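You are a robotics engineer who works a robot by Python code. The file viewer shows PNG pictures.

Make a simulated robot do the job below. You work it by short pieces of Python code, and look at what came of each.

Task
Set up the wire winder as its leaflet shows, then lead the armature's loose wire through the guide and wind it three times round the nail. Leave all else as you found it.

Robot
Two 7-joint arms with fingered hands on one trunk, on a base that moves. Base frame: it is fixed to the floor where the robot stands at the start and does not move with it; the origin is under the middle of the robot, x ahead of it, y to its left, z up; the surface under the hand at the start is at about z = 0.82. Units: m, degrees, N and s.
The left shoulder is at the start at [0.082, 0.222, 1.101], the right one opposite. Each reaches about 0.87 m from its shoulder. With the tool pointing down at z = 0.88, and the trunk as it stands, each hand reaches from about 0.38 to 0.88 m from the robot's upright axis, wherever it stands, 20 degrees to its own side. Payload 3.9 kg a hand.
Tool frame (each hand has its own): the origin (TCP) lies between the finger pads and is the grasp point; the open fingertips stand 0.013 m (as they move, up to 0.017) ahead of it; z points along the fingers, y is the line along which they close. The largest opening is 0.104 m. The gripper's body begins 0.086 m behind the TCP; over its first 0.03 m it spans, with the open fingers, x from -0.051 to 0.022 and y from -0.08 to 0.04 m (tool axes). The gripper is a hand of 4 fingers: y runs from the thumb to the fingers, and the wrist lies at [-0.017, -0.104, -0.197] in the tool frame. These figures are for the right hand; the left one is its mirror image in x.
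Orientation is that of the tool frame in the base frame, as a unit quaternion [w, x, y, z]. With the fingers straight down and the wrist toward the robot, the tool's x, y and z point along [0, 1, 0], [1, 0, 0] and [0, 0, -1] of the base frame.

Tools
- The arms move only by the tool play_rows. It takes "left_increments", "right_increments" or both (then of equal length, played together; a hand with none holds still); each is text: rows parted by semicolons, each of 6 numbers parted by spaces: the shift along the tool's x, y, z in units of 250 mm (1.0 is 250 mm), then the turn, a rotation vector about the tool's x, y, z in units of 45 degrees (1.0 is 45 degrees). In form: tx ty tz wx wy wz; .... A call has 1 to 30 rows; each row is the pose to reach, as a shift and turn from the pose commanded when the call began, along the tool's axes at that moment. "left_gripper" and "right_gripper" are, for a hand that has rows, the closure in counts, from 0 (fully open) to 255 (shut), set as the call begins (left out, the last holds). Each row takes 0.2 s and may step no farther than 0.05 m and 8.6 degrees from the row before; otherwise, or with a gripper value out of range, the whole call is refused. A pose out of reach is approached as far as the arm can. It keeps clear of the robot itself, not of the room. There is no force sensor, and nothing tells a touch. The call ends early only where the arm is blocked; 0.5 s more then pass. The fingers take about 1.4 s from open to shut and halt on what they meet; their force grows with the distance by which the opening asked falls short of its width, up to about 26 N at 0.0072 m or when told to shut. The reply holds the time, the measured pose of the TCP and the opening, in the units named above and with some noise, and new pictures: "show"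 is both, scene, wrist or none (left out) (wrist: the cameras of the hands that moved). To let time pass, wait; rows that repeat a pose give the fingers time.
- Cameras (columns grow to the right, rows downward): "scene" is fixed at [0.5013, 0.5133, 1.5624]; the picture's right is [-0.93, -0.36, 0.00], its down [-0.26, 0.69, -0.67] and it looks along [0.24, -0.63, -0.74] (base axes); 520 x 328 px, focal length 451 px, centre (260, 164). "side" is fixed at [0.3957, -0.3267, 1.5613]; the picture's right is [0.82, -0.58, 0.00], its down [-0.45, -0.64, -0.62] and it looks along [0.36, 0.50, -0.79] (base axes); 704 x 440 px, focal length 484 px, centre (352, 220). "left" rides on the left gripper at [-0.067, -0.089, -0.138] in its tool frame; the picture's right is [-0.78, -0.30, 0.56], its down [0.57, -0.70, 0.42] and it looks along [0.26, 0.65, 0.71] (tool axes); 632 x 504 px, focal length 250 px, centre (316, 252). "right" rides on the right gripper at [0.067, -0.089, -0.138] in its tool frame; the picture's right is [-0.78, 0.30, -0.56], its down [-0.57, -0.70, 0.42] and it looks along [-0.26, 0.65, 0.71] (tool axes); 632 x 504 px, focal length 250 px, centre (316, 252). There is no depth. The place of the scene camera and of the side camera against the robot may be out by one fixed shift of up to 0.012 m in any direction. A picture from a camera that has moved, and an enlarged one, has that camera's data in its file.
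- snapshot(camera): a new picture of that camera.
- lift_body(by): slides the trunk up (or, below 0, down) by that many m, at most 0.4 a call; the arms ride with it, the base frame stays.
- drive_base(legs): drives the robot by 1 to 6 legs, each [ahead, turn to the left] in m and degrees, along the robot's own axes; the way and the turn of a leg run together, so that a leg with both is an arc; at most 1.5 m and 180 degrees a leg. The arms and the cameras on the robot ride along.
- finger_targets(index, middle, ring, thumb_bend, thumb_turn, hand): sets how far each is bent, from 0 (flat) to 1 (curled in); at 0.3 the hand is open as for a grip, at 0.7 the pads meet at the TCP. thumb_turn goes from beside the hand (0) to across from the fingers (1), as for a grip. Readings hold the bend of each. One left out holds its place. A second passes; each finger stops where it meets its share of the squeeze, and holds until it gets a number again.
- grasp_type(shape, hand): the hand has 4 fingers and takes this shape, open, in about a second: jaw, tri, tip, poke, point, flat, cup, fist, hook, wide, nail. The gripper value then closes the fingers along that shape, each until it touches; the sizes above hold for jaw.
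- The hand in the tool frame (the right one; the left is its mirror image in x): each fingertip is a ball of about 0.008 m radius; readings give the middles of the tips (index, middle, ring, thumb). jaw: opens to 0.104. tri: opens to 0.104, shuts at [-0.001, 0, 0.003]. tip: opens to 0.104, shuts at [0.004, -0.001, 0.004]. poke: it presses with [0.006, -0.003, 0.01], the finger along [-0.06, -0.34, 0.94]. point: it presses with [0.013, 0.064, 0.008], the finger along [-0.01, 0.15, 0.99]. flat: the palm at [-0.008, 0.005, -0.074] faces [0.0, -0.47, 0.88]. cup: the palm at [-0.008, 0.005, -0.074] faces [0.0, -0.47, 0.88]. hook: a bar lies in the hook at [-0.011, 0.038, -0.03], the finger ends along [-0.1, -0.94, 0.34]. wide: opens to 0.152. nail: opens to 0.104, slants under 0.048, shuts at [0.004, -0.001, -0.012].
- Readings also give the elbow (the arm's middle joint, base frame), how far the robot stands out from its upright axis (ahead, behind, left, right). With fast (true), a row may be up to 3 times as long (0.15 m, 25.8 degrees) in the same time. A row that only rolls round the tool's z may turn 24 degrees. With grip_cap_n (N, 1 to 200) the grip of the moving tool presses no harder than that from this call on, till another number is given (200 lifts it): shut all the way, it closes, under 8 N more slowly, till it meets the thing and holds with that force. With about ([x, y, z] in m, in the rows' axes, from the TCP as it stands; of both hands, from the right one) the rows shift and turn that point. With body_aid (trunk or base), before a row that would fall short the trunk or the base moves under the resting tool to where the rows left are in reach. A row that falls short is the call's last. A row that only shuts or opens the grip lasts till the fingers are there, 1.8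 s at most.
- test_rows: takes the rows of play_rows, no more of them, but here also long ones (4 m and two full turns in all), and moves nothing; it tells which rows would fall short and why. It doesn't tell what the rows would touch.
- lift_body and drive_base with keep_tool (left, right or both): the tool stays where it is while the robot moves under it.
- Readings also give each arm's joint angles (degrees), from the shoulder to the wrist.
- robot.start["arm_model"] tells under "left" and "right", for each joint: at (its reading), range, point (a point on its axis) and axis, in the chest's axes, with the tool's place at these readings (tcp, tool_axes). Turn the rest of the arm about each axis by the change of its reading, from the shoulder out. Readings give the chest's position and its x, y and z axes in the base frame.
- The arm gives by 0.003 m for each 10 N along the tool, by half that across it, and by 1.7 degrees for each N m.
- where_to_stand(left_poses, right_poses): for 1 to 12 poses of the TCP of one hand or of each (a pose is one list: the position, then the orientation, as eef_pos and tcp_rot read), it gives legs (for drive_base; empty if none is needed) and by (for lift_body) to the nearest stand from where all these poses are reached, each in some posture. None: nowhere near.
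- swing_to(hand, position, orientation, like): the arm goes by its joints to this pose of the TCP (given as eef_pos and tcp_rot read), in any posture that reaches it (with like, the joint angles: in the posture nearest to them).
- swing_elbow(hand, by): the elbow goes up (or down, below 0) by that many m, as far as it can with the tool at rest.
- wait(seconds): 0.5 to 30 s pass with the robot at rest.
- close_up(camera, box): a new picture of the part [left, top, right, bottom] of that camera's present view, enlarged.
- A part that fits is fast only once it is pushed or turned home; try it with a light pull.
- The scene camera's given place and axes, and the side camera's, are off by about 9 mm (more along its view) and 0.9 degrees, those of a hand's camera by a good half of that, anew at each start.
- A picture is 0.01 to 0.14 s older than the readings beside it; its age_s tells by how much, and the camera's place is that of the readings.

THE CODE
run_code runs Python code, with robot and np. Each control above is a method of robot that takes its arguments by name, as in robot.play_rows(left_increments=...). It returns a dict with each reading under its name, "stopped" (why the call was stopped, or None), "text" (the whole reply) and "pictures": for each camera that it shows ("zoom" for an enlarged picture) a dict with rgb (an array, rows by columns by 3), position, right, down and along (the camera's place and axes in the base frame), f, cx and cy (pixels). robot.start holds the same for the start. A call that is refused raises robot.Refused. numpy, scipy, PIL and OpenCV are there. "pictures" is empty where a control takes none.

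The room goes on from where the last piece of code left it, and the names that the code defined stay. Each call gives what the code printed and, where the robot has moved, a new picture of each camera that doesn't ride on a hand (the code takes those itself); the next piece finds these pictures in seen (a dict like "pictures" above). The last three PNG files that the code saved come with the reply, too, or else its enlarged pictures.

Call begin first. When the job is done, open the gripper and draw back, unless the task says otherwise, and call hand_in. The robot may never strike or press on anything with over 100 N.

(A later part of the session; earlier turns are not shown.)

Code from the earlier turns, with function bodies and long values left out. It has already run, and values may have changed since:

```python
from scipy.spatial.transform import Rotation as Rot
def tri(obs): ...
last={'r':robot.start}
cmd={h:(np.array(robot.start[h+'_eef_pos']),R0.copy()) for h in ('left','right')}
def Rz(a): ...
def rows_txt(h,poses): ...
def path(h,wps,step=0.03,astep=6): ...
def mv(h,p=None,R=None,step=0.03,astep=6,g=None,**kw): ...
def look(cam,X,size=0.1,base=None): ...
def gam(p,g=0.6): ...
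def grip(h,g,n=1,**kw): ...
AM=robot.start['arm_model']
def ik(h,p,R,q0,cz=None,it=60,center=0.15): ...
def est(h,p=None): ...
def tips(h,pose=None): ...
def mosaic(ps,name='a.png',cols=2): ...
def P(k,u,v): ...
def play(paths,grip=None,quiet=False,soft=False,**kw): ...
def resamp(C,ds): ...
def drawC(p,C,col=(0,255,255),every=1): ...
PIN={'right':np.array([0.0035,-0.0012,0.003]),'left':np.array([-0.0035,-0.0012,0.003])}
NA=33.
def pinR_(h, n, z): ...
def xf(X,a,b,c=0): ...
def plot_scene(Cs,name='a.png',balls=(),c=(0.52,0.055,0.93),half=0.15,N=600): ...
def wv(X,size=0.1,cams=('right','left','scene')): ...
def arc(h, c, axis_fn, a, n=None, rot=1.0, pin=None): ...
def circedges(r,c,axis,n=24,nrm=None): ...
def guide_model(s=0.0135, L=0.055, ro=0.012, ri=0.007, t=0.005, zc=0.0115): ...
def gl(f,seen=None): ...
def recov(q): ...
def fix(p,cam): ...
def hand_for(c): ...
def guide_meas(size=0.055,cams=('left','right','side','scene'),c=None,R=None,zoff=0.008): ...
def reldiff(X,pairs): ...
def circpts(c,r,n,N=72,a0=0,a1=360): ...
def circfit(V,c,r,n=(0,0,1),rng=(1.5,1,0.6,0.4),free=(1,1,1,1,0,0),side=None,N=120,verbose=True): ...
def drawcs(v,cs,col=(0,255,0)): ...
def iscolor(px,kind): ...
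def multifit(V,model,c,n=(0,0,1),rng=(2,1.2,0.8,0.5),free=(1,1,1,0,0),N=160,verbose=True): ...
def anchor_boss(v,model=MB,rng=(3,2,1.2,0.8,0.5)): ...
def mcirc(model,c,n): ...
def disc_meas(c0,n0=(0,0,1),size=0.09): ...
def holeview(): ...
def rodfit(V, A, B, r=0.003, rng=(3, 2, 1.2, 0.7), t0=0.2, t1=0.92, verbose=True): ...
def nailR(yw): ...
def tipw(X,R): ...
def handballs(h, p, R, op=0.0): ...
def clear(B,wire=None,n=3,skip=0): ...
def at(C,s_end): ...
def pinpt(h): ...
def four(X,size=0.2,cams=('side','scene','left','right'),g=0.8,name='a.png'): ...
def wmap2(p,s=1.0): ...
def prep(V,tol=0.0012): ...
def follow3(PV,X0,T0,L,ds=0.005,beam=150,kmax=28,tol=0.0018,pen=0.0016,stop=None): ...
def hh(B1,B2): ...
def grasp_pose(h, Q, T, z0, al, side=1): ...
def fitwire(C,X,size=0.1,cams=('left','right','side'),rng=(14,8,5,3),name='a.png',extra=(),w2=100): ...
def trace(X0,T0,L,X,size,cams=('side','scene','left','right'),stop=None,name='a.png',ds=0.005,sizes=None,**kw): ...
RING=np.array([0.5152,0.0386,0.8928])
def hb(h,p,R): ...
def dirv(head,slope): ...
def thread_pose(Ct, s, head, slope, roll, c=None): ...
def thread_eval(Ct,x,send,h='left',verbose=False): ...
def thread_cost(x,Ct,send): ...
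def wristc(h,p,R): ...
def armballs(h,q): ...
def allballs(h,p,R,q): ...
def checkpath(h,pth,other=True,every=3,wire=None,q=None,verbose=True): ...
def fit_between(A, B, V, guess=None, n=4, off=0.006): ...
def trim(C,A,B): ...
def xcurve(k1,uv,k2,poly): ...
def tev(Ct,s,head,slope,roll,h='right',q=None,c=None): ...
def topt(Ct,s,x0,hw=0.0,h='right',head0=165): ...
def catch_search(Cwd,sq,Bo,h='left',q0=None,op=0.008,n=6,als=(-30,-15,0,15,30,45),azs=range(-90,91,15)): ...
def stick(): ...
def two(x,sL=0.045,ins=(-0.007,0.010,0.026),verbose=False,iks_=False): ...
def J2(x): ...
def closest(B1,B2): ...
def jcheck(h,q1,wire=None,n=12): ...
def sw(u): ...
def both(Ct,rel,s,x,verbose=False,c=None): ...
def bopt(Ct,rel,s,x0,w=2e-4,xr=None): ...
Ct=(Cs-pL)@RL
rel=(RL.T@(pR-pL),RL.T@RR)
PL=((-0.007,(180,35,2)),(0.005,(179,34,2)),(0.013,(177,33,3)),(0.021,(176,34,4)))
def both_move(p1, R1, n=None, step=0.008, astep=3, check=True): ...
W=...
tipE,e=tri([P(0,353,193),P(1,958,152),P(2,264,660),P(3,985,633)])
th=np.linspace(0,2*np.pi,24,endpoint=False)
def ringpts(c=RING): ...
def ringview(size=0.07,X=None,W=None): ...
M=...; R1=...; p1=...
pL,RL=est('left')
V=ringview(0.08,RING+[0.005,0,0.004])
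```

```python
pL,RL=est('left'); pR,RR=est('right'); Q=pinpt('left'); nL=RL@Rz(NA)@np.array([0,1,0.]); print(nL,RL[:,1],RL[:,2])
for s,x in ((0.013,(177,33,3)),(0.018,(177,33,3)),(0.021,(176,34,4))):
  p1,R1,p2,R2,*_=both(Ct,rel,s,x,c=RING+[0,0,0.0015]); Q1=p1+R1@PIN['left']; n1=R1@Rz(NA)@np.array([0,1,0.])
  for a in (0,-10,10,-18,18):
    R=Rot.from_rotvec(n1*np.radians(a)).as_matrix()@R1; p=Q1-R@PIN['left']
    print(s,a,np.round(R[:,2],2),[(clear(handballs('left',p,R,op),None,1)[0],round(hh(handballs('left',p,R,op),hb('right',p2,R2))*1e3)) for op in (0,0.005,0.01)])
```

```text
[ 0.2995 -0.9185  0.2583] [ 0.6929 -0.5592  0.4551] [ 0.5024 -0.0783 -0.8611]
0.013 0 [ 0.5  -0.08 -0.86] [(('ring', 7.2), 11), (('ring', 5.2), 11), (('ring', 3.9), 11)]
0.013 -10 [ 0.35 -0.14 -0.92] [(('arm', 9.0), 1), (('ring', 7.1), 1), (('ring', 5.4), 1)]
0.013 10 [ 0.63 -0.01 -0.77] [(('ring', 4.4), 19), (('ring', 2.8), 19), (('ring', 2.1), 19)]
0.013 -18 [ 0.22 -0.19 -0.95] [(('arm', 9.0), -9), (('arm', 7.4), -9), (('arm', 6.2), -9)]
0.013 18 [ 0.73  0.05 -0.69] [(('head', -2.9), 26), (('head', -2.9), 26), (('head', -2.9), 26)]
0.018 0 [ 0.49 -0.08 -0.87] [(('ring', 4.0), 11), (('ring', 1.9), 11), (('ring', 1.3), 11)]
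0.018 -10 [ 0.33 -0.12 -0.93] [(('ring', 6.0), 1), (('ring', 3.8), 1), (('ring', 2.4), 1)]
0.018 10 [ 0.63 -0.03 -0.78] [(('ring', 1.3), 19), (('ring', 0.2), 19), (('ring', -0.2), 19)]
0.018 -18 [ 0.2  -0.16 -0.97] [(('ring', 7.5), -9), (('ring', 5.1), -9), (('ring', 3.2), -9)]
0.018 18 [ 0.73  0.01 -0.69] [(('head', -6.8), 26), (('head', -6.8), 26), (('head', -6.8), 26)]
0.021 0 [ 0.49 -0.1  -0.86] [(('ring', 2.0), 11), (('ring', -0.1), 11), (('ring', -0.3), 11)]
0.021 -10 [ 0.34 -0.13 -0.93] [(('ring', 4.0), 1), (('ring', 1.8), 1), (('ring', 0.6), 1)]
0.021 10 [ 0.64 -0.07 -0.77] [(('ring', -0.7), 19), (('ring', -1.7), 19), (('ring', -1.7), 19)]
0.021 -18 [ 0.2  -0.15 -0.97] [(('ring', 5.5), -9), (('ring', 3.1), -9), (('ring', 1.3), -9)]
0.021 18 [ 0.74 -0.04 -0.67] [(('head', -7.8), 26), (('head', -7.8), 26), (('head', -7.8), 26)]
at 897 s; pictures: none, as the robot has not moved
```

```python
p1,R1,*_=both(Ct,rel,0.0165,(177,33,3),c=RING+[0,0,0.002]); play(both_move(p1,R1,step=0.003,check=False))
grip('left',222); print(last['r']['left_fingertips'])
V=ringview(0.10,RING+[0.015,0.005,0.008])
```

```text
left pos [0.542  0.0453 0.9135] err mm [ 0.6 -0.7 -0.8] aerr 0.23 w 0.0 t 897.6 stop None
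right pos [0.5852 0.0784 0.9348] err mm [-1.8  4.2  0.1] aerr 0.35 w 0.0 t 897.6 stop None
[[-0.0078, 0.0147, 0.0046], [0.0112, -0.0037, -0.0455], [0.0298, -0.0071, -0.054], [0.0001, -0.0157, 0.0033]]
at 900 s; pictures: scene, side, a.png
```

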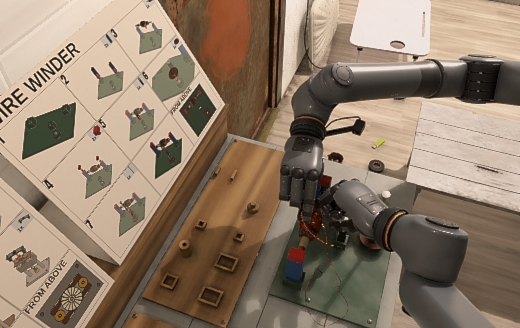

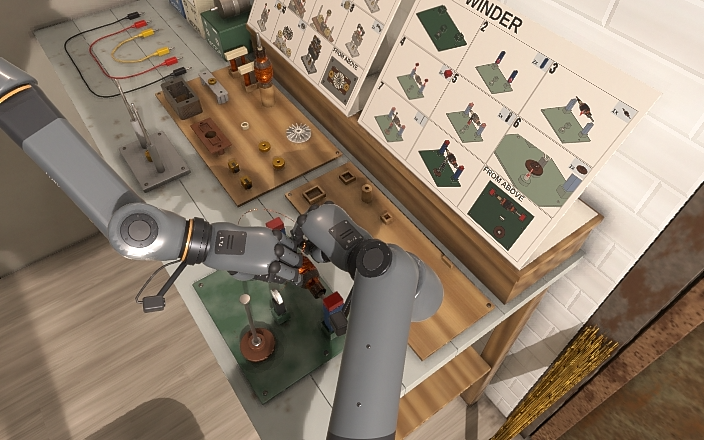

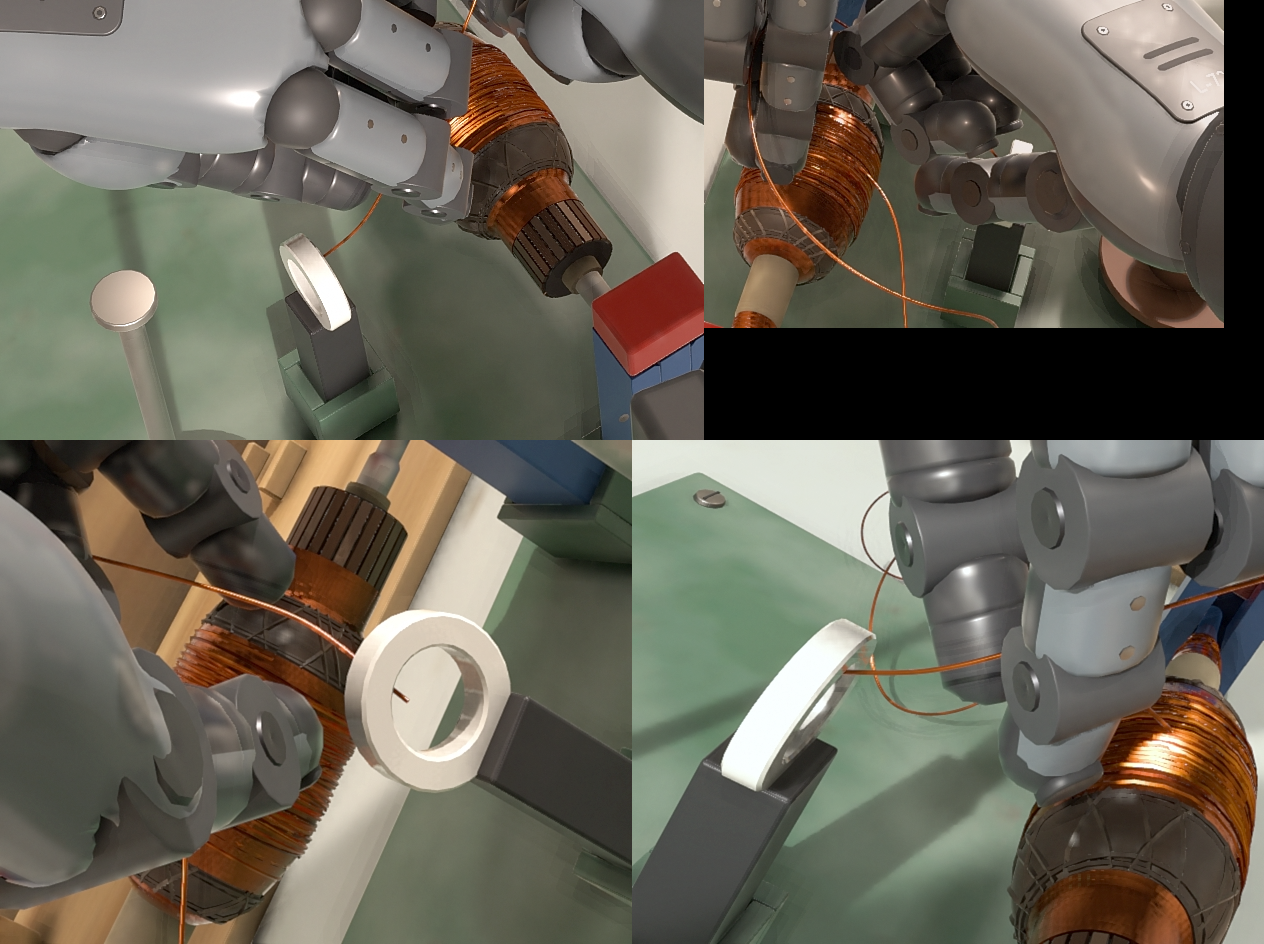

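```python
dv=np.array([-0.85,-0.42,-0.3]); dv/=np.linalg.norm(dv)
pR,RR=est('right'); pL,RL=est('left')
for d_ in (0.008,0.016,0.024):
    B=hb('right',pR+dv*d_,RR); print(d_,clear(B,None,2),closest(B,handballs('left',pL,RL,0.011)))
mv('right',cmd['right'][0]+dv*0.008,None,step=0.003)
V=ringview(0.10,RING+[0.015,0.005,0.008])
```

```text
0.008 [('arm', 7.8), ('postR', 29.1)] (3, array([0.571, 0.07 , 0.987, 0.01 ]), array([0.554, 0.058, 0.978, 0.01 ]))
0.016 [('arm', 5.7), ('postR', 25.1)] (-5, array([0.564, 0.066, 0.984, 0.01 ]), array([0.554, 0.058, 0.978, 0.01 ]))
0.024 [('arm', 4.9), ('postR', 21.1)] (-13, array([0.557, 0.063, 0.982, 0.01 ]), array([0.554, 0.058, 0.978, 0.01 ]))
right pos [0.5791 0.0759 0.9317] err mm [-1.   5.1 -0.6] aerr 0.44 w 0.0 t 902.8 stop None
at 904 s; pictures: scene, side, a.png
```

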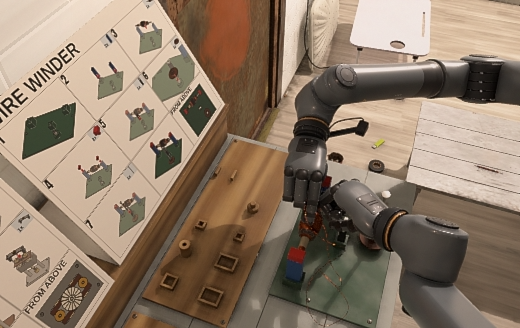

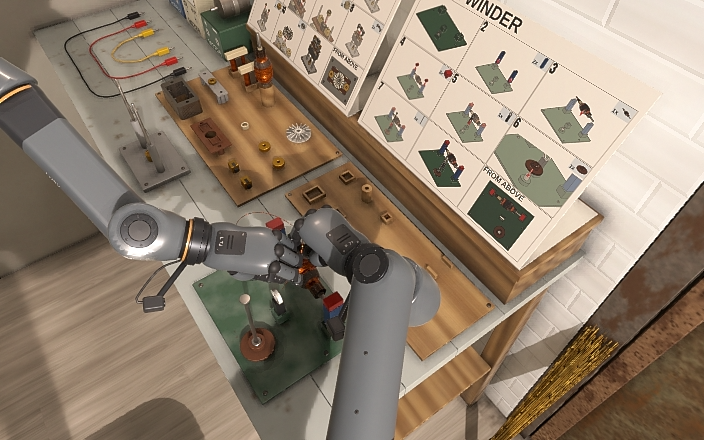

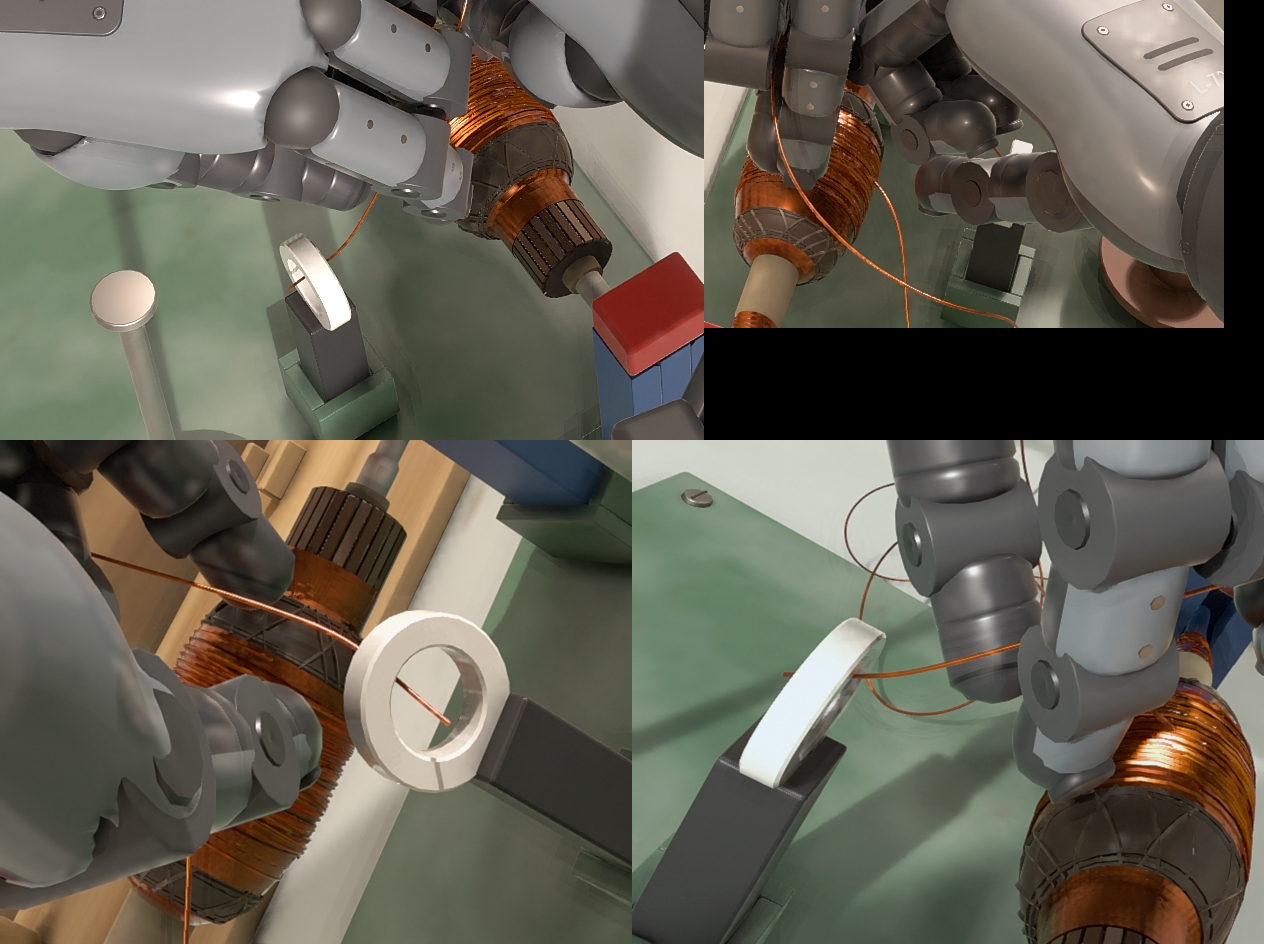

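```python
pR,RR=est('right'); pL,RL=est('left'); dL=np.array([-0.58,0.05,0.81]); dv=np.array([-0.86,-0.46,-0.2]); dv/=np.linalg.norm(dv)
LL=[];RR_=[]
for a,b in ((0.004,0.001),(0.008,0.003),(0.013,0.006),(0.018,0.009),(0.024,0.012),(0.030,0.014)):
    B=hb('right',pR+dv*b,RR); BL=handballs('left',pL+dL*a,RL,0.011); print(a,b,clear(B,None,1),clear(BL,None,2),closest(B,BL)[0])
    LL.append((cmd['left'][0]+dL*a,cmd['left'][1])); RR_.append((cmd['right'][0]+dv*b,cmd['right'][1]))
checkpath('left',LL,other=False)
```

```text
0.004 0.001 [('arm', 7.4)] [('ring', 0.6), ('arm', 12.5)] 4
0.008 0.003 [('arm', 6.9)] [('ring', 0.8), ('arm', 16.5)] 3
0.013 0.006 [('arm', 6.3)] [('ring', 1.3), ('arm', 21.4)] 0
0.018 0.009 [('arm', 5.9)] [('ring', 3.6), ('head', 23.4)] -2
0.024 0.012 [('arm', 5.7)] [('ring', 7.8), ('head', 25.5)] -2
0.03 0.014 [('arm', 5.7)] [('ring', 12.5), ('head', 28.3)] -1
left margin 7 other arm 9000 [('ring', 5.5), ('arm', 15.2), ('head', 21.5), ('stem', 23.9)] q [103, 78, -120, 137, -5, -39, 97]
at 906 s; pictures: none, as the robot has not moved
```

```python
wp=[(cmd['left'][0]+[-0.003,0.001,0.008],None),(cmd['left'][0]+[-0.016,0.003,0.026],None),(cmd['left'][0]+[-0.034,0.012,0.046],None)]
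LL=path('left',wp,step=0.006)
off=est('left')[0]-cmd['left'][0]
for p,R in LL: BL=handballs('left',p+off,R,0.011); print(clear(BL,None,2),closest(hb('right',pR,RR),BL)[0],closest(hb('right',pR+dv*0.016,RR),BL)[0])
print(robot.test_rows(left_increments=rows_txt('left',LL))['text'])
```

```text
[('ring', 1.6), ('arm', 12.6)] 4 -11
[('ring', 3.0), ('arm', 16.6)] 3 -12
[('ring', 3.7), ('arm', 22.2)] 4 -11
[('ring', 6.4), ('head', 26.3)] 5 -10
[('ring', 10.2), ('head', 28.4)] 8 -7
[('ring', 14.6), ('head', 31.0)] 10 -3
[('ring', 19.0), ('head', 34.1)] 14 1
[('ring', 23.5), ('head', 37.6)] 18 6
[('ring', 28.4), ('head', 39.4)] 22 12
[('ring', 33.5), ('head', 39.3)] 27 17
[('head', 37.8), ('ring', 38.7)] 32 22
every row is in reach
left fingertips at the last pose, as now bent (base frame): [[0.514, 0.042, 0.96], [0.489, 0.072, 1.002], [0.494, 0.09, 1.012], [0.498, 0.068, 0.951]]
at 908 s; pictures: scene, side
```

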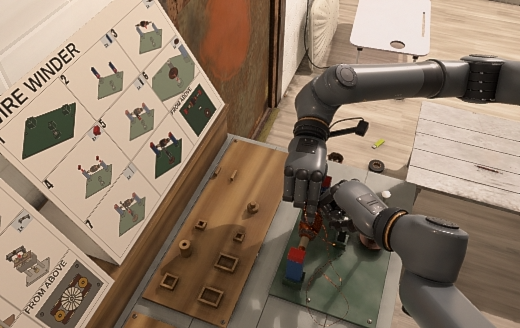

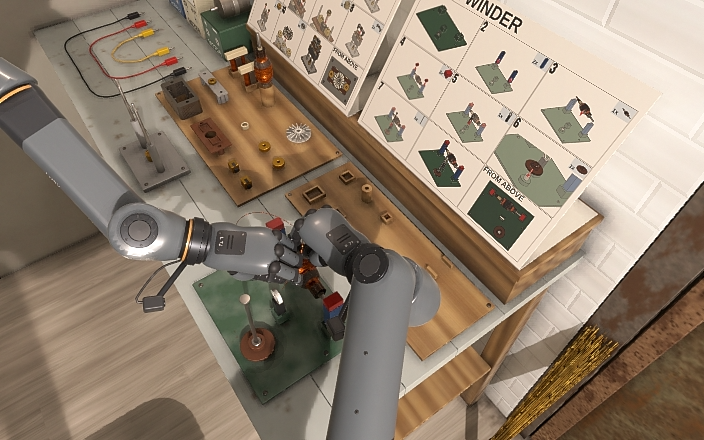

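```python
play({'left':LL}); print(last['r']['left_joint angles'])
V=ringview(0.12,RING+[0.02,0.01,0.012])
```

```text
left pos [0.5078 0.057  0.9601] err mm [ 0.4 -1.  -0.2] aerr 0.05 w 0.0113 t 912.7 stop None
[115.6, 80.0, -130.5, 140.4, -4.8, -36.9, 100.1]
at 914 s; pictures: scene, side, a.png
```

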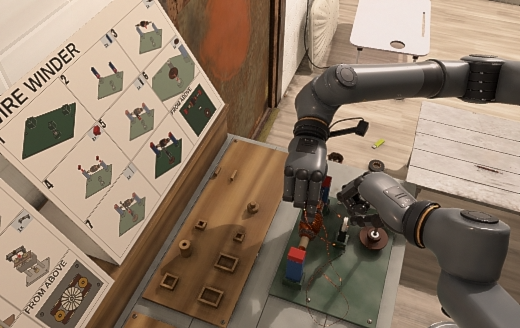

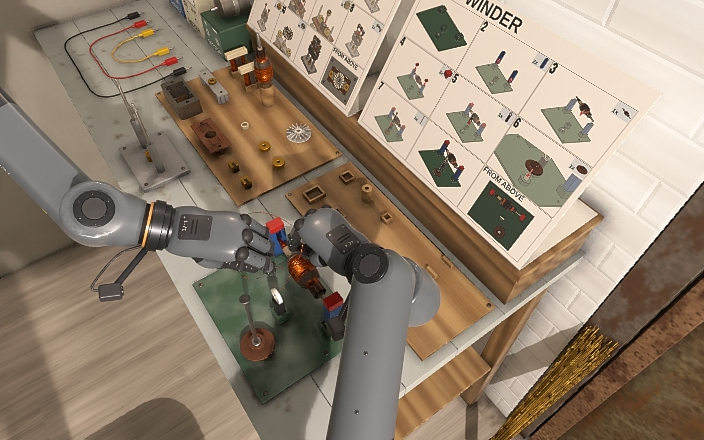

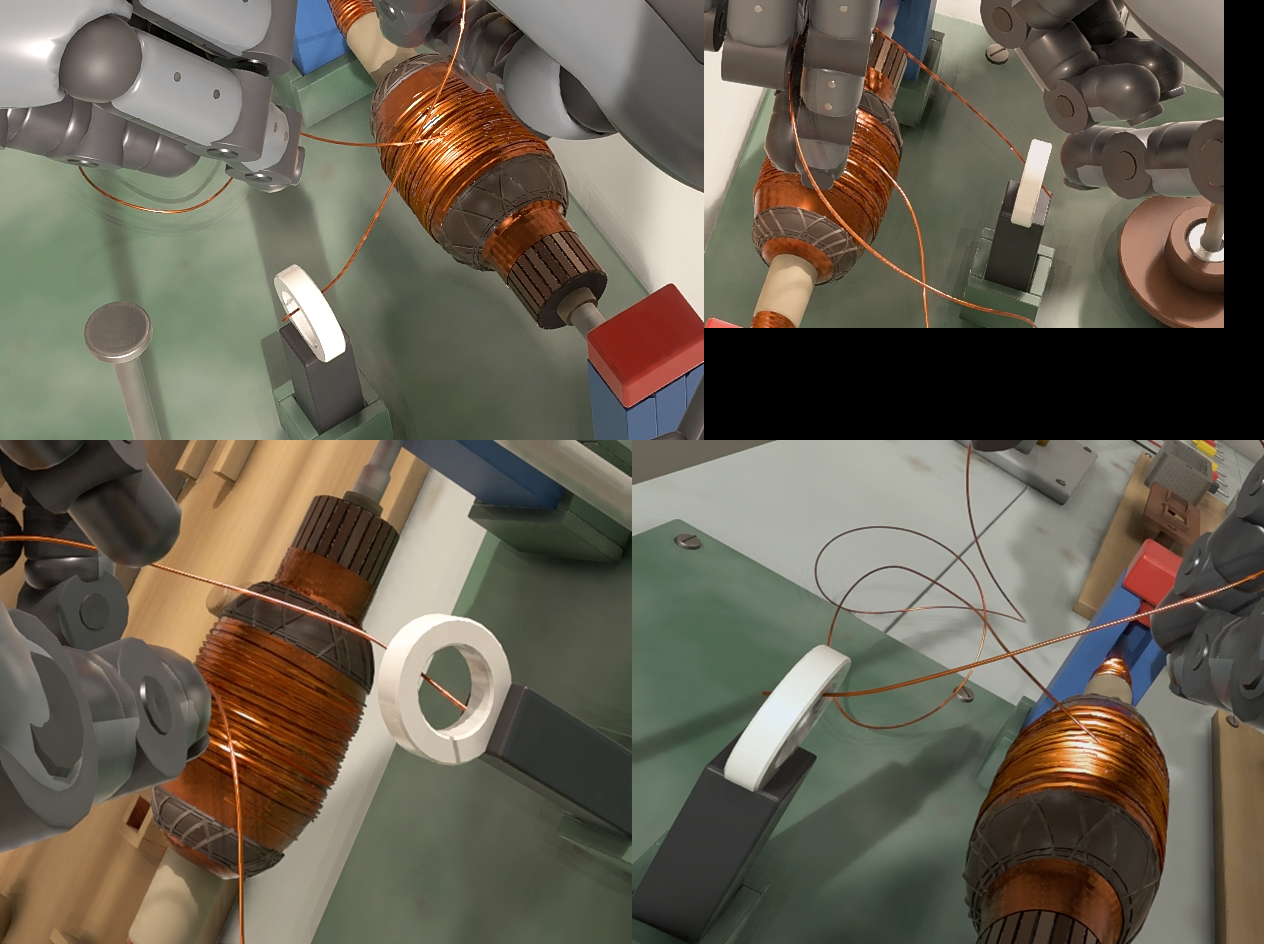

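```python
pR,RR=est('right'); pL,RL=est('left'); BL=handballs('left',pL,RL,0.011)
dv=np.array([-0.80,-0.56,-0.15]); dv/=np.linalg.norm(dv)
for b in (0.006,0.012,0.018): B=hb('right',pR+dv*b,RR); print(b,clear(B,None,2),closest(B,BL)[0])
mv('right',cmd['right'][0]+dv*0.018,None,step=0.003)
V=ringview(0.14,RING+[0.02,0.01,0.012]); print(pinpt('right'))
```

```text
0.006 [('arm', 6.6), ('postR', 27.0)] 27
0.012 [('arm', 6.2), ('postR', 24.2)] 24
0.018 [('arm', 6.5), ('postR', 21.6)] 21
right pos [0.5641 0.0659 0.9306] err mm [-1.5  5.3  1.1] aerr 0.49 w 0.0 t 917.6 stop None
[0.5599 0.0662 0.9272]
at 920 s; pictures: scene, side, a.png
```

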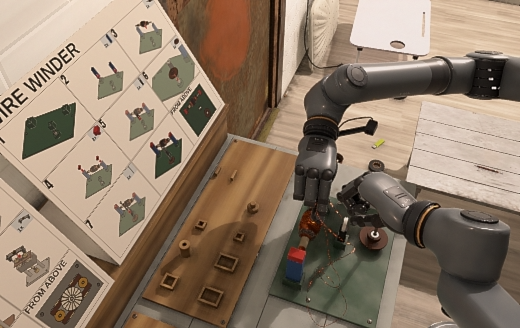

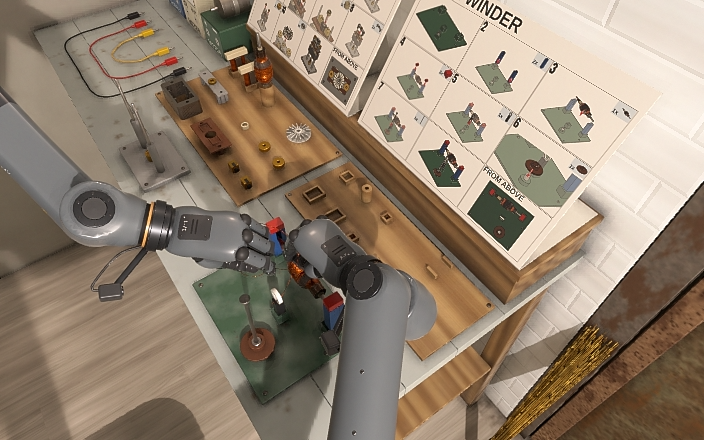

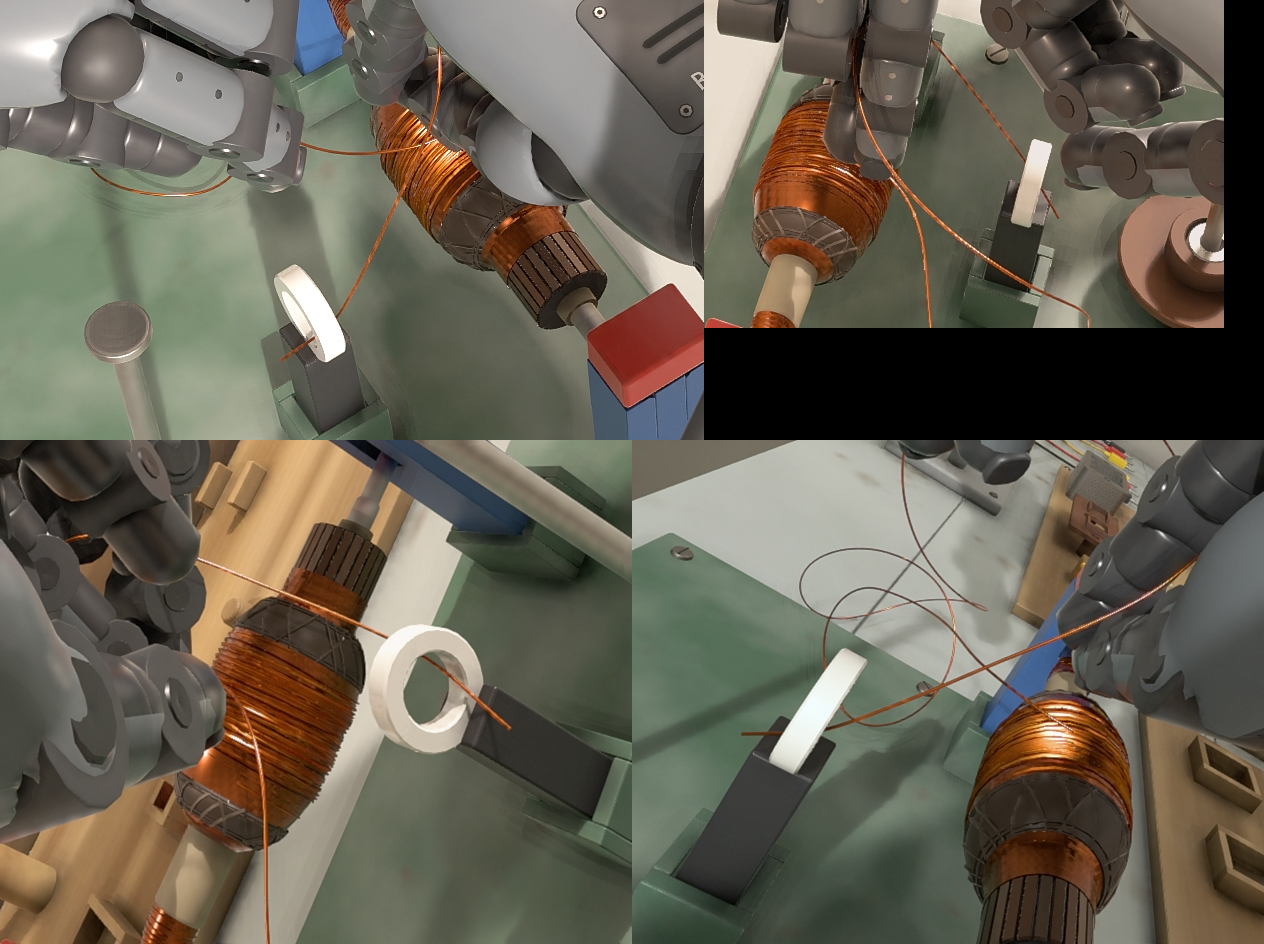

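```python
tipE,e=tri([P(0,282,358),P(1,1058,219),P(2,511,729),P(3,741,734)]); print(tipE,e)
sidep=[(282,358),(315,339),(338,316),(372,255),(402,192),(432,130),(440,90),(440,48)]
rightp=[(741,734),(790,734),(830,728),(900,701),(980,668),(1060,636),(1130,602),(1195,562)]
for uv in [(470,690),(425,657),(388,638),(300,603),(200,562)]:
    X,b=xcurve(2,uv,0,sidep); X2,b2=xcurve(2,uv,3,rightp); print(np.round(X,4),np.round(b,4),np.round(X2,4),np.round(b2,4))
for uv in [(1022,160),(985,108),(935,42)]:
    X,b=xcurve(1,uv,0,sidep); X2,b2=xcurve(1,uv,3,rightp); print(np.round(X,4),np.round(b,4),np.round(X2,4),np.round(b2,4))
for uv in [(440,90),(440,48)]:
    X2,b2=xcurve(0,uv,3,rightp); print(np.round(X2,4),np.round(b2,4))
print(tips('right'))
V=four(pinpt('right')+[0,0,0.015],0.10,name='b.png')
```

```text
[0.5046 0.0385 0.8791] [0.0006, 0.001, 0.0006, 0.0013]
[0.5123 0.0343 0.8862] [  0.     310.3684 341.6667] [0.5111 0.0346 0.8872] [  0.     783.9825 734.    ]
[0.5194 0.032  0.8942] [  0.     335.5789 318.4211] [0.5182 0.0323 0.8951] [  0.     829.2982 728.1053]
[0.5242 0.0318 0.9011] [  0.     349.3333 295.6667] [0.5228 0.0321 0.902 ] [  0.0001 866.8421 713.7895]
[0.5363 0.0333 0.9171] [  0.0001 381.4737 235.1053] [0.5343 0.0336 0.9183] [  0.0001 961.7544 675.5263]
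[0.5499 0.035  0.9372] [  0.     417.2632 160.4561] [0.5479 0.0353 0.9381] [   0.0001 1074.7368  628.8421]
[0.5199 0.0326 0.8932] [  0.    336.386 317.614] [0.5198 0.0345 0.8957] [  0.     842.2807 723.2632]
[0.5339 0.033  0.9133] [  0.0001 375.1579 248.3684] [0.5338 0.0353 0.9164] [  0.0001 956.1404 677.8421]
[0.5519 0.0352 0.94  ] [  0.     422.5263 149.5789] [0.5516 0.0375 0.943 ] [   0.     1104.2105  614.5263]
[0.5589 0.0352 0.9603] [   0.0001 1184.7368  568.3158]
[0.5642 0.0461 0.9602] [   0.0024 1195.      562.    ]
[[0.5562 0.068  0.9289]
 [0.582  0.0309 0.9719]
 [0.6024 0.027  0.9747]
 [0.5656 0.0636 0.9254]]
at 922 s; pictures: b.png
```

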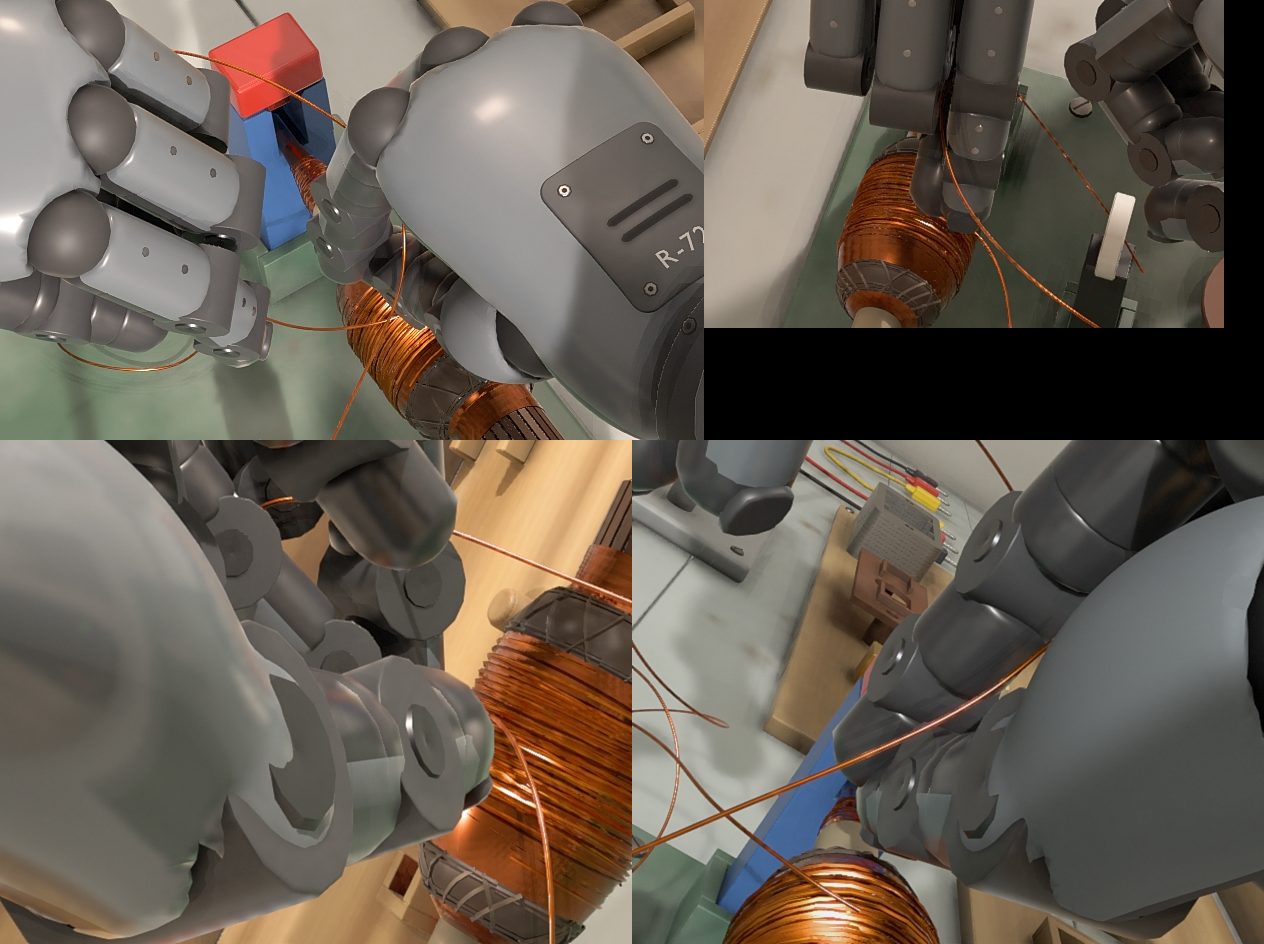

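```python
Cs=resamp(np.array([(0.564,0.046,0.968),(0.559,0.0362,0.958),(0.5505,0.0355,0.940),(0.5348,0.0337,0.9168),(0.5235,0.0322,0.9015),(0.519,0.0325,0.8945),(0.5117,0.0345,0.8867),tipE]),0.002)
pR,RR=est('right'); Bo=allballs('right',pR,RR,np.array(last['r']['right_joint angles'])); qL=np.array(last['r']['left_joint angles'])
for sq in (0.042,0.052,0.062):
    print(sq,at(Cs,sq))
    res=catch_search(Cs,sq,Bo,q0=np.array([60,75,-75,125,-10,-20,90.]),op=0.009,n=6,als=(-45,-30,-15,0,15,30),azs=range(-30,91,15))
```

```text
0.042 (array([0.5304, 0.0331, 0.9109]), array([-0.5923, -0.0786, -0.8019]))
5.5 -1 15 75 ('arm', 5.5) 18 66 ('head', 79.9) [ 0.17 -0.92 -0.36] [ 51  71 -55 131  74 -55 160] 12
5.2 -1 0 60 ('ring', 5.2) 22 86 ('head', 53.5) [ 0.51 -0.81 -0.3 ] [ 13  15 -27 133  19 -94 152] 11
5.1 -1 0 75 ('ring', 5.5) 22 82 ('head', 78.1) [ 0.33 -0.93 -0.15] [ 17  45 -28 134  50 -67 156] 10
4.5 -1 15 60 ('ring', 7.4) 19 68 ('head', 58.3) [ 0.34 -0.8  -0.5 ] [ 30  37 -32 131  46 -97 163] 9
4.0 -1 0 45 ('ring', 4.0) 21 89 ('head', 34.2) [ 0.66 -0.63 -0.42] [  13   -1  -32  128   -8 -106  150] 9
3.5 -1 -15 45 ('ring', 3.5) 21 110 ('head', 33.4) [ 0.79 -0.58 -0.2 ] [ -1  -5 -37 129 -22 -85 152] 15
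0.052 (array([0.5363, 0.0339, 0.9189]), array([-0.5673, -0.0676, -0.8207]))
5.3 -1 0 45 ('ring', 5.3) 12 89 ('head', 36.8) [ 0.66 -0.63 -0.4 ] [  14    0  -32  128   -7 -104  150] 11
4.9 -1 0 60 ('ring', 4.9) 11 86 ('head', 56.1) [ 0.51 -0.81 -0.29] [ 14  17 -27 133  20 -93 152] 11
4.3 -1 15 60 ('arm', 8.4) 9 70 ('head', 62.8) [ 0.35 -0.8  -0.49] [ 32  38 -32 131  46 -96 162] 10
2.6 1 0 30 ('ring', 2.6) 11 99 ('plate', 37.2) [ 0.76 -0.41 -0.49] [  7  43 -26 115 -73  14  84] 29
2.3 1 15 15 ('ring', 4.7) 5 91 ('head', 64.4) [ 0.64 -0.18 -0.75] [ 65  77 -87 129 -21 -25  76] 15
2.2 -1 0 75 ('arm', 2.2) 12 82 ('head', 80.6) [ 0.33 -0.93 -0.15] [ 19  47 -29 133  51 -65 156] 11
0.062 (array([0.5418, 0.0345, 0.9272]), array([-0.5593, -0.0641, -0.8265]))
1.7 -1 0 30 ('head', 7.8) 3 83 ('head', 29.8) [ 0.77 -0.42 -0.49] [  16  -12  -34  118  -30 -109  149] 6
at 924 s; pictures: none, as the robot has not moved
```

```python
BL=handballs('left',*est('left'),0.011)
for d_ in ([-0.008,0,-0.009],[-0.015,-0.002,-0.018],[-0.021,-0.004,-0.028],[-0.023,-0.004,-0.036]):
    B=hb('right',pR+d_,RR); print(d_,clear(B,None,3),closest(B,BL)[0])
V=[look(k,[0.54,0.14,0.92],0.30) for k in ('side','scene','left','right')]; PV=prep(V)
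C2,q2=follow3(PV,np.array([0.566,0.058,0.906]),[-0.4,0.8,0.3],0.74)
print(np.round(C2[::6],3),np.round(q2[::6],1))
mosaic([drawC(gam(v,0.8),C2) for v in V],'a.png',2)
```

```text
[-0.008, 0, -0.009] [('arm', 3.7), ('postR', 15.2), ('ring', 29.7)] 14
[-0.015, -0.002, -0.018] [('arm', 2.4), ('postR', 8.2), ('ring', 21.1)] 9
[-0.021, -0.004, -0.028] [('postR', 2.8), ('arm', 3.7), ('ring', 14.7)] 2
[-0.023, -0.004, -0.036] [('postR', -0.7), ('arm', 2.7), ('stem', 11.7)] -1
[[0.566 0.058 0.906]
 [0.54  0.07  0.904]
 [0.532 0.097 0.893]
 [0.517 0.12  0.883]
 [0.497 0.134 0.866]
 [0.503 0.133 0.839]
 [0.528 0.124 0.834]
 [0.539 0.124 0.86 ]
 [0.528 0.139 0.881]
 [0.501 0.153 0.878]
 [0.48  0.161 0.86 ]
 [0.475 0.176 0.835]
 [0.499 0.185 0.831]
 [0.517 0.18  0.853]
 [0.537 0.16  0.859]
 [0.534 0.137 0.876]
 [0.517 0.123 0.895]
 [0.497 0.113 0.915]
 [0.489 0.114 0.943]
 [0.501 0.125 0.968]
 [0.528 0.123 0.977]
 [0.551 0.104 0.973]
 [0.565 0.079 0.965]
 [0.568 0.06  0.944]
 [0.562 0.054 0.916]] [1.1 2.5 2.7 2.6 2.5 2.2 2.1 2.2 2.8 2.  2.  2.4 1.  1.9 2.1 3.  2.5 2.6 2.2 1.4 2.7 2.7 1.4 2.4 3.2]
at 927 s; pictures: a.png
```

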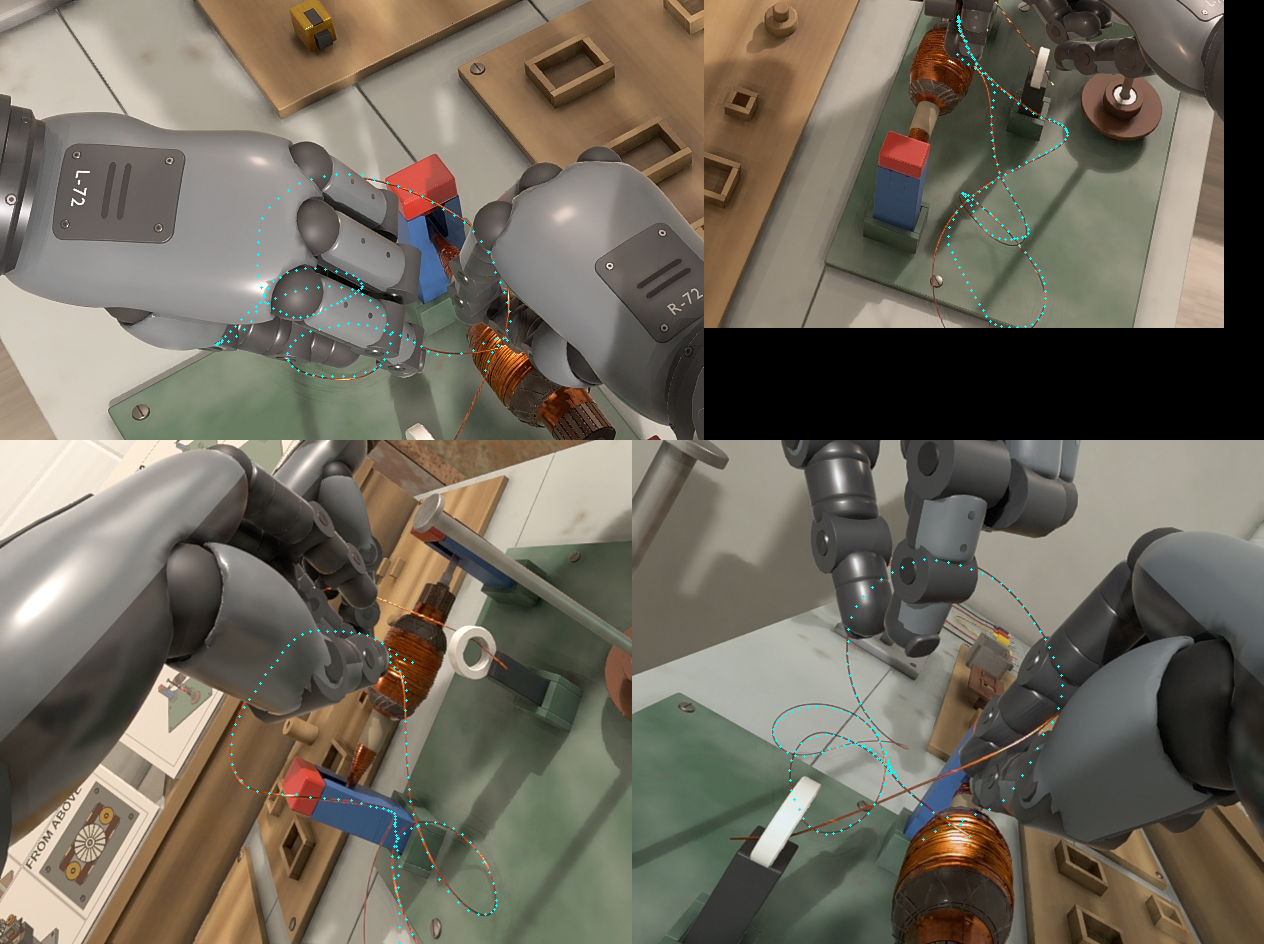

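```python
LL=path('left',[(cmd['left'][0]+[-0.012,0.0,0.012],None)],step=0.006); checkpath('left',LL); print(robot.test_rows(left_increments=rows_txt('left',LL))['text'][:60])
for d_ in ([-0.007,0,-0.006],[-0.014,0,-0.012]):
    B=hb('right',pR+d_,RR); print(d_,clear(B,None,3),closest(B,BL)[0])
play({'right':path('right',[(cmd['right'][0]+[-0.014,0,-0.012],None)],step=0.003)})
V=ringview(0.14,RING+[0.015,0.01,0.012]); print(pinpt('right'))
```

```text
left margin -1 other arm 29 [('head', 26.4), ('nail', 35.3), ('ring', 45.1), ('stem', 69.4)] q [111, 85, -124, 144, 0, -39, 92]
every row is in reach
left fingertips at the last pose, as n
[-0.007, 0, -0.006] [('arm', 5.6), ('postR', 17.6), ('ring', 31.4)] 15
[-0.014, 0, -0.012] [('arm', 5.4), ('postR', 13.5), ('ring', 23.3)] 10
right pos [0.549  0.0651 0.9166] err mm [-2.6  4.5 -0.9] aerr 0.49 w 0.0 t 931.1 stop None
[0.5453 0.0656 0.9147]
at 931 s; pictures: scene, side, a.png
```

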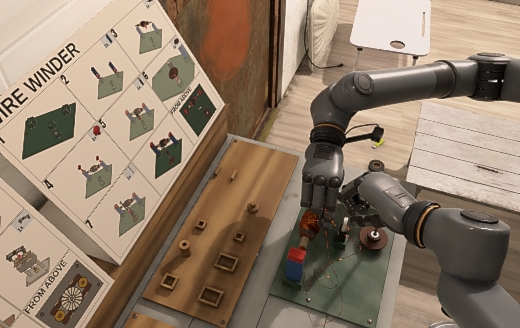

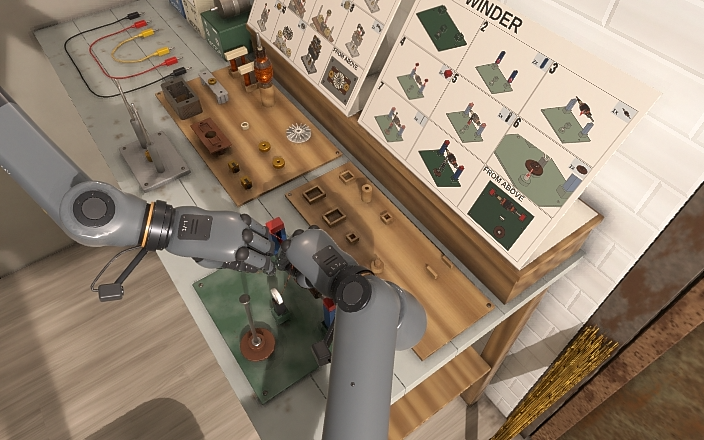

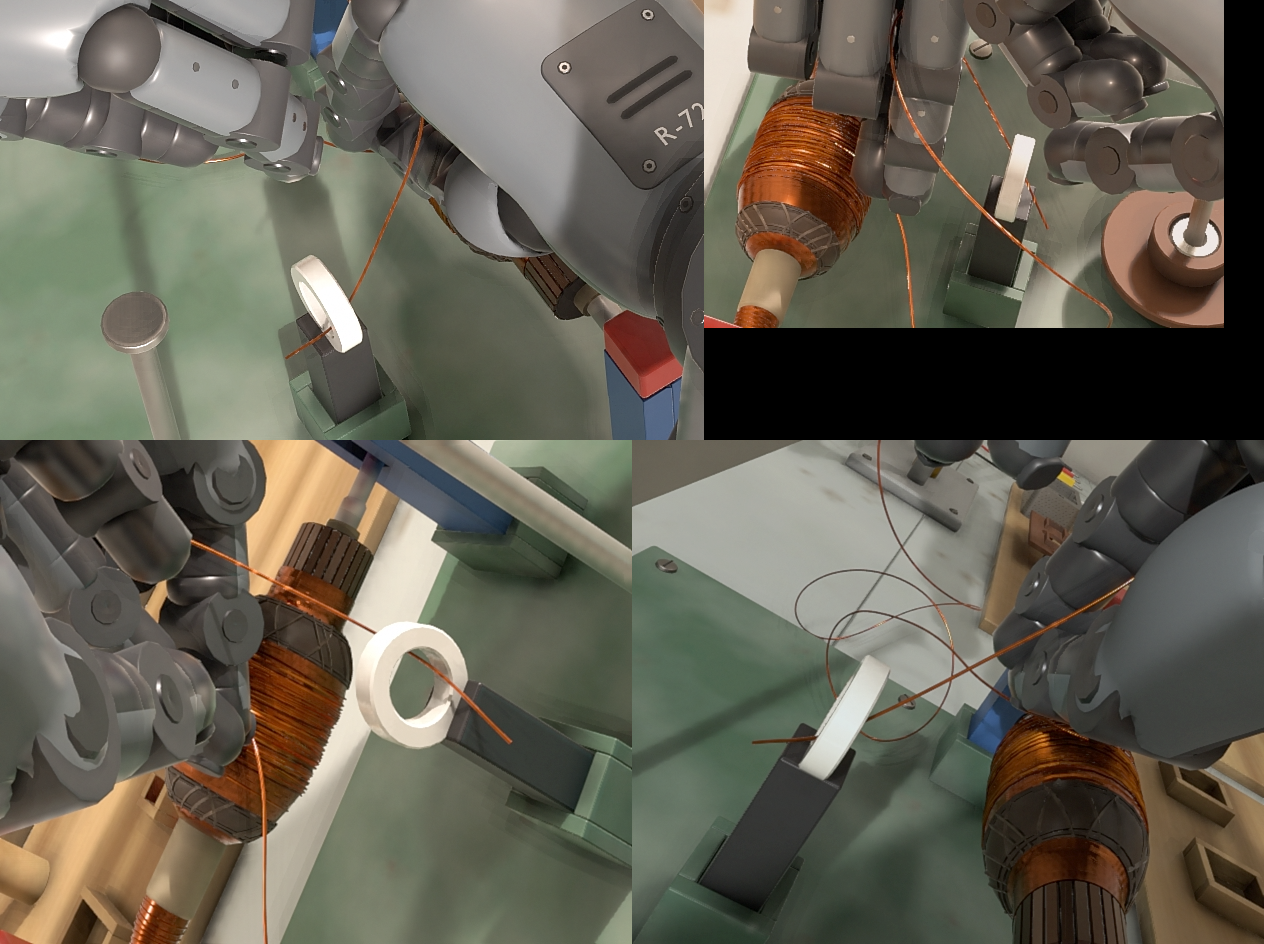

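```python
tipE,e=tri([P(0,287,358),P(1,1047,228),P(2,511,743),P(3,752,743)]); print(tipE,e)
for head,slope in ((185,22),(195,15)):
    T=dirv(head,slope); J1=RING+T*0.014; Cw_=resamp(np.array([RING-T*0.03,J1,J1+dirv(head-28,slope)*0.018]),0.002)
    for al,az in ((25,25),(35,30)):
        p,R=grasp_pose('left',RING-T*0.019,T,Rot.from_rotvec(T*np.radians(az)).apply([0,0,-1.]),al,1); q,e,m=ik('left',p,R,np.array([60,75,-75,110,-10,20,90.]),it=50)
        print(head,slope,al,az,np.round(R[:,2],2),clear(hb('left',p,R),None,2),np.round(q),round(m),clear(armballs('left',q),None,2),'Q',at(Cw_,0.009)[0])
    res=catch_search(Cw_,0.009,allballs('left',p,R,q),h='right',q0=np.array([60,60,-65,115,50,-30,40.]),op=0.008,n=5)
```

```text
[0.5017 0.0405 0.8758] [0.0009, 0.0012, 0.0009, 0.0014]
185 22 25 25 [-0.05 -0.39 -0.92] [('ring', 2.8), ('stem', 9.2)] [ 79.  73. -96. 104. -20.  25. 115.] 40 [('tray2', 47.3), ('postL', 48.6)] Q [0.4946 0.0407 0.8842]
185 22 35 30 [-0.23 -0.43 -0.87] [('ring', 4.6), ('stem', 8.9)] [ 77.  68. -95.  94. -14.  39. 113.] 50 [('tray2', 22.6), ('postL', 34.7)] Q [0.4946 0.0407 0.8842]
1.8 -1 30 -90 ('hub', 1.8) 16 74 ('postR', 50.3) [-0.09  0.98 -0.19] [ 51  53 -50 114 104 -67 152] 20
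1.7 -1 45 -90 ('ring', 1.7) 11 56 ('postR', 38.8) [-0.33  0.91 -0.26] [ 62  48 -56 101 114 -79 140] 32
0.1 -1 45 -75 ('ring', 0.1) 4 42 ('postR', 48.6) [-0.27  0.86 -0.43] [ 69  46 -60  99 114 -85 155] 17
-4.1 1 15 -60 ('nail', 2.9) 8 124 ('table', -12.4) [ 0.27  0.79 -0.54] [ 17  48 -50 117   8   6  49] 27
195 15 25 25 [-0.09 -0.42 -0.9 ] [('ring', 2.1), ('stem', 7.0)] [  83.   75. -102.  107.  -18.   19.  124.] 37 [('tray2', 49.7), ('postL', 51.6)] Q [0.4937 0.0371 0.8868]
195 15 35 30 [-0.25 -0.49 -0.83] [('ring', 3.2), ('arm', 3.7)] [ 77.  71. -97.  98. -12.  32. 120.] 46 [('tray2', 15.8), ('postL', 34.9)] Q [0.4937 0.0371 0.8868]
1.9 1 15 -45 ('ring', 1.9) 5 121 ('table', 44.8) [ 0.08  0.68 -0.73] [ 41  64 -66 124  38  -2  44] 20
1.7 -1 30 -75 ('ring', 1.7) 15 67 ('postR', 46.9) [-0.23  0.91 -0.35] [ 65  49 -58 102 116 -81 155] 17
1.5 -1 30 -90 ('ring', 1.5) 16 77 ('postR', 37.0) [-0.28  0.95 -0.13] [ 59  50 -55 101 120 -75 138] 34
0.5 -1 15 -90 ('hub', 0.5) 19 95 ('postR', 52.6) [-0.03  1.   -0.07] [ 50  57 -52 114 113 -60 150] 22
0.3 -1 15 -75 ('nail', 0.3) 17 85 ('head', 48.3) [ 0.03  0.95 -0.31] [ 52  52 -49 116 101 -72 170] 2
at 931 s; pictures: none, as the robot has not moved
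```

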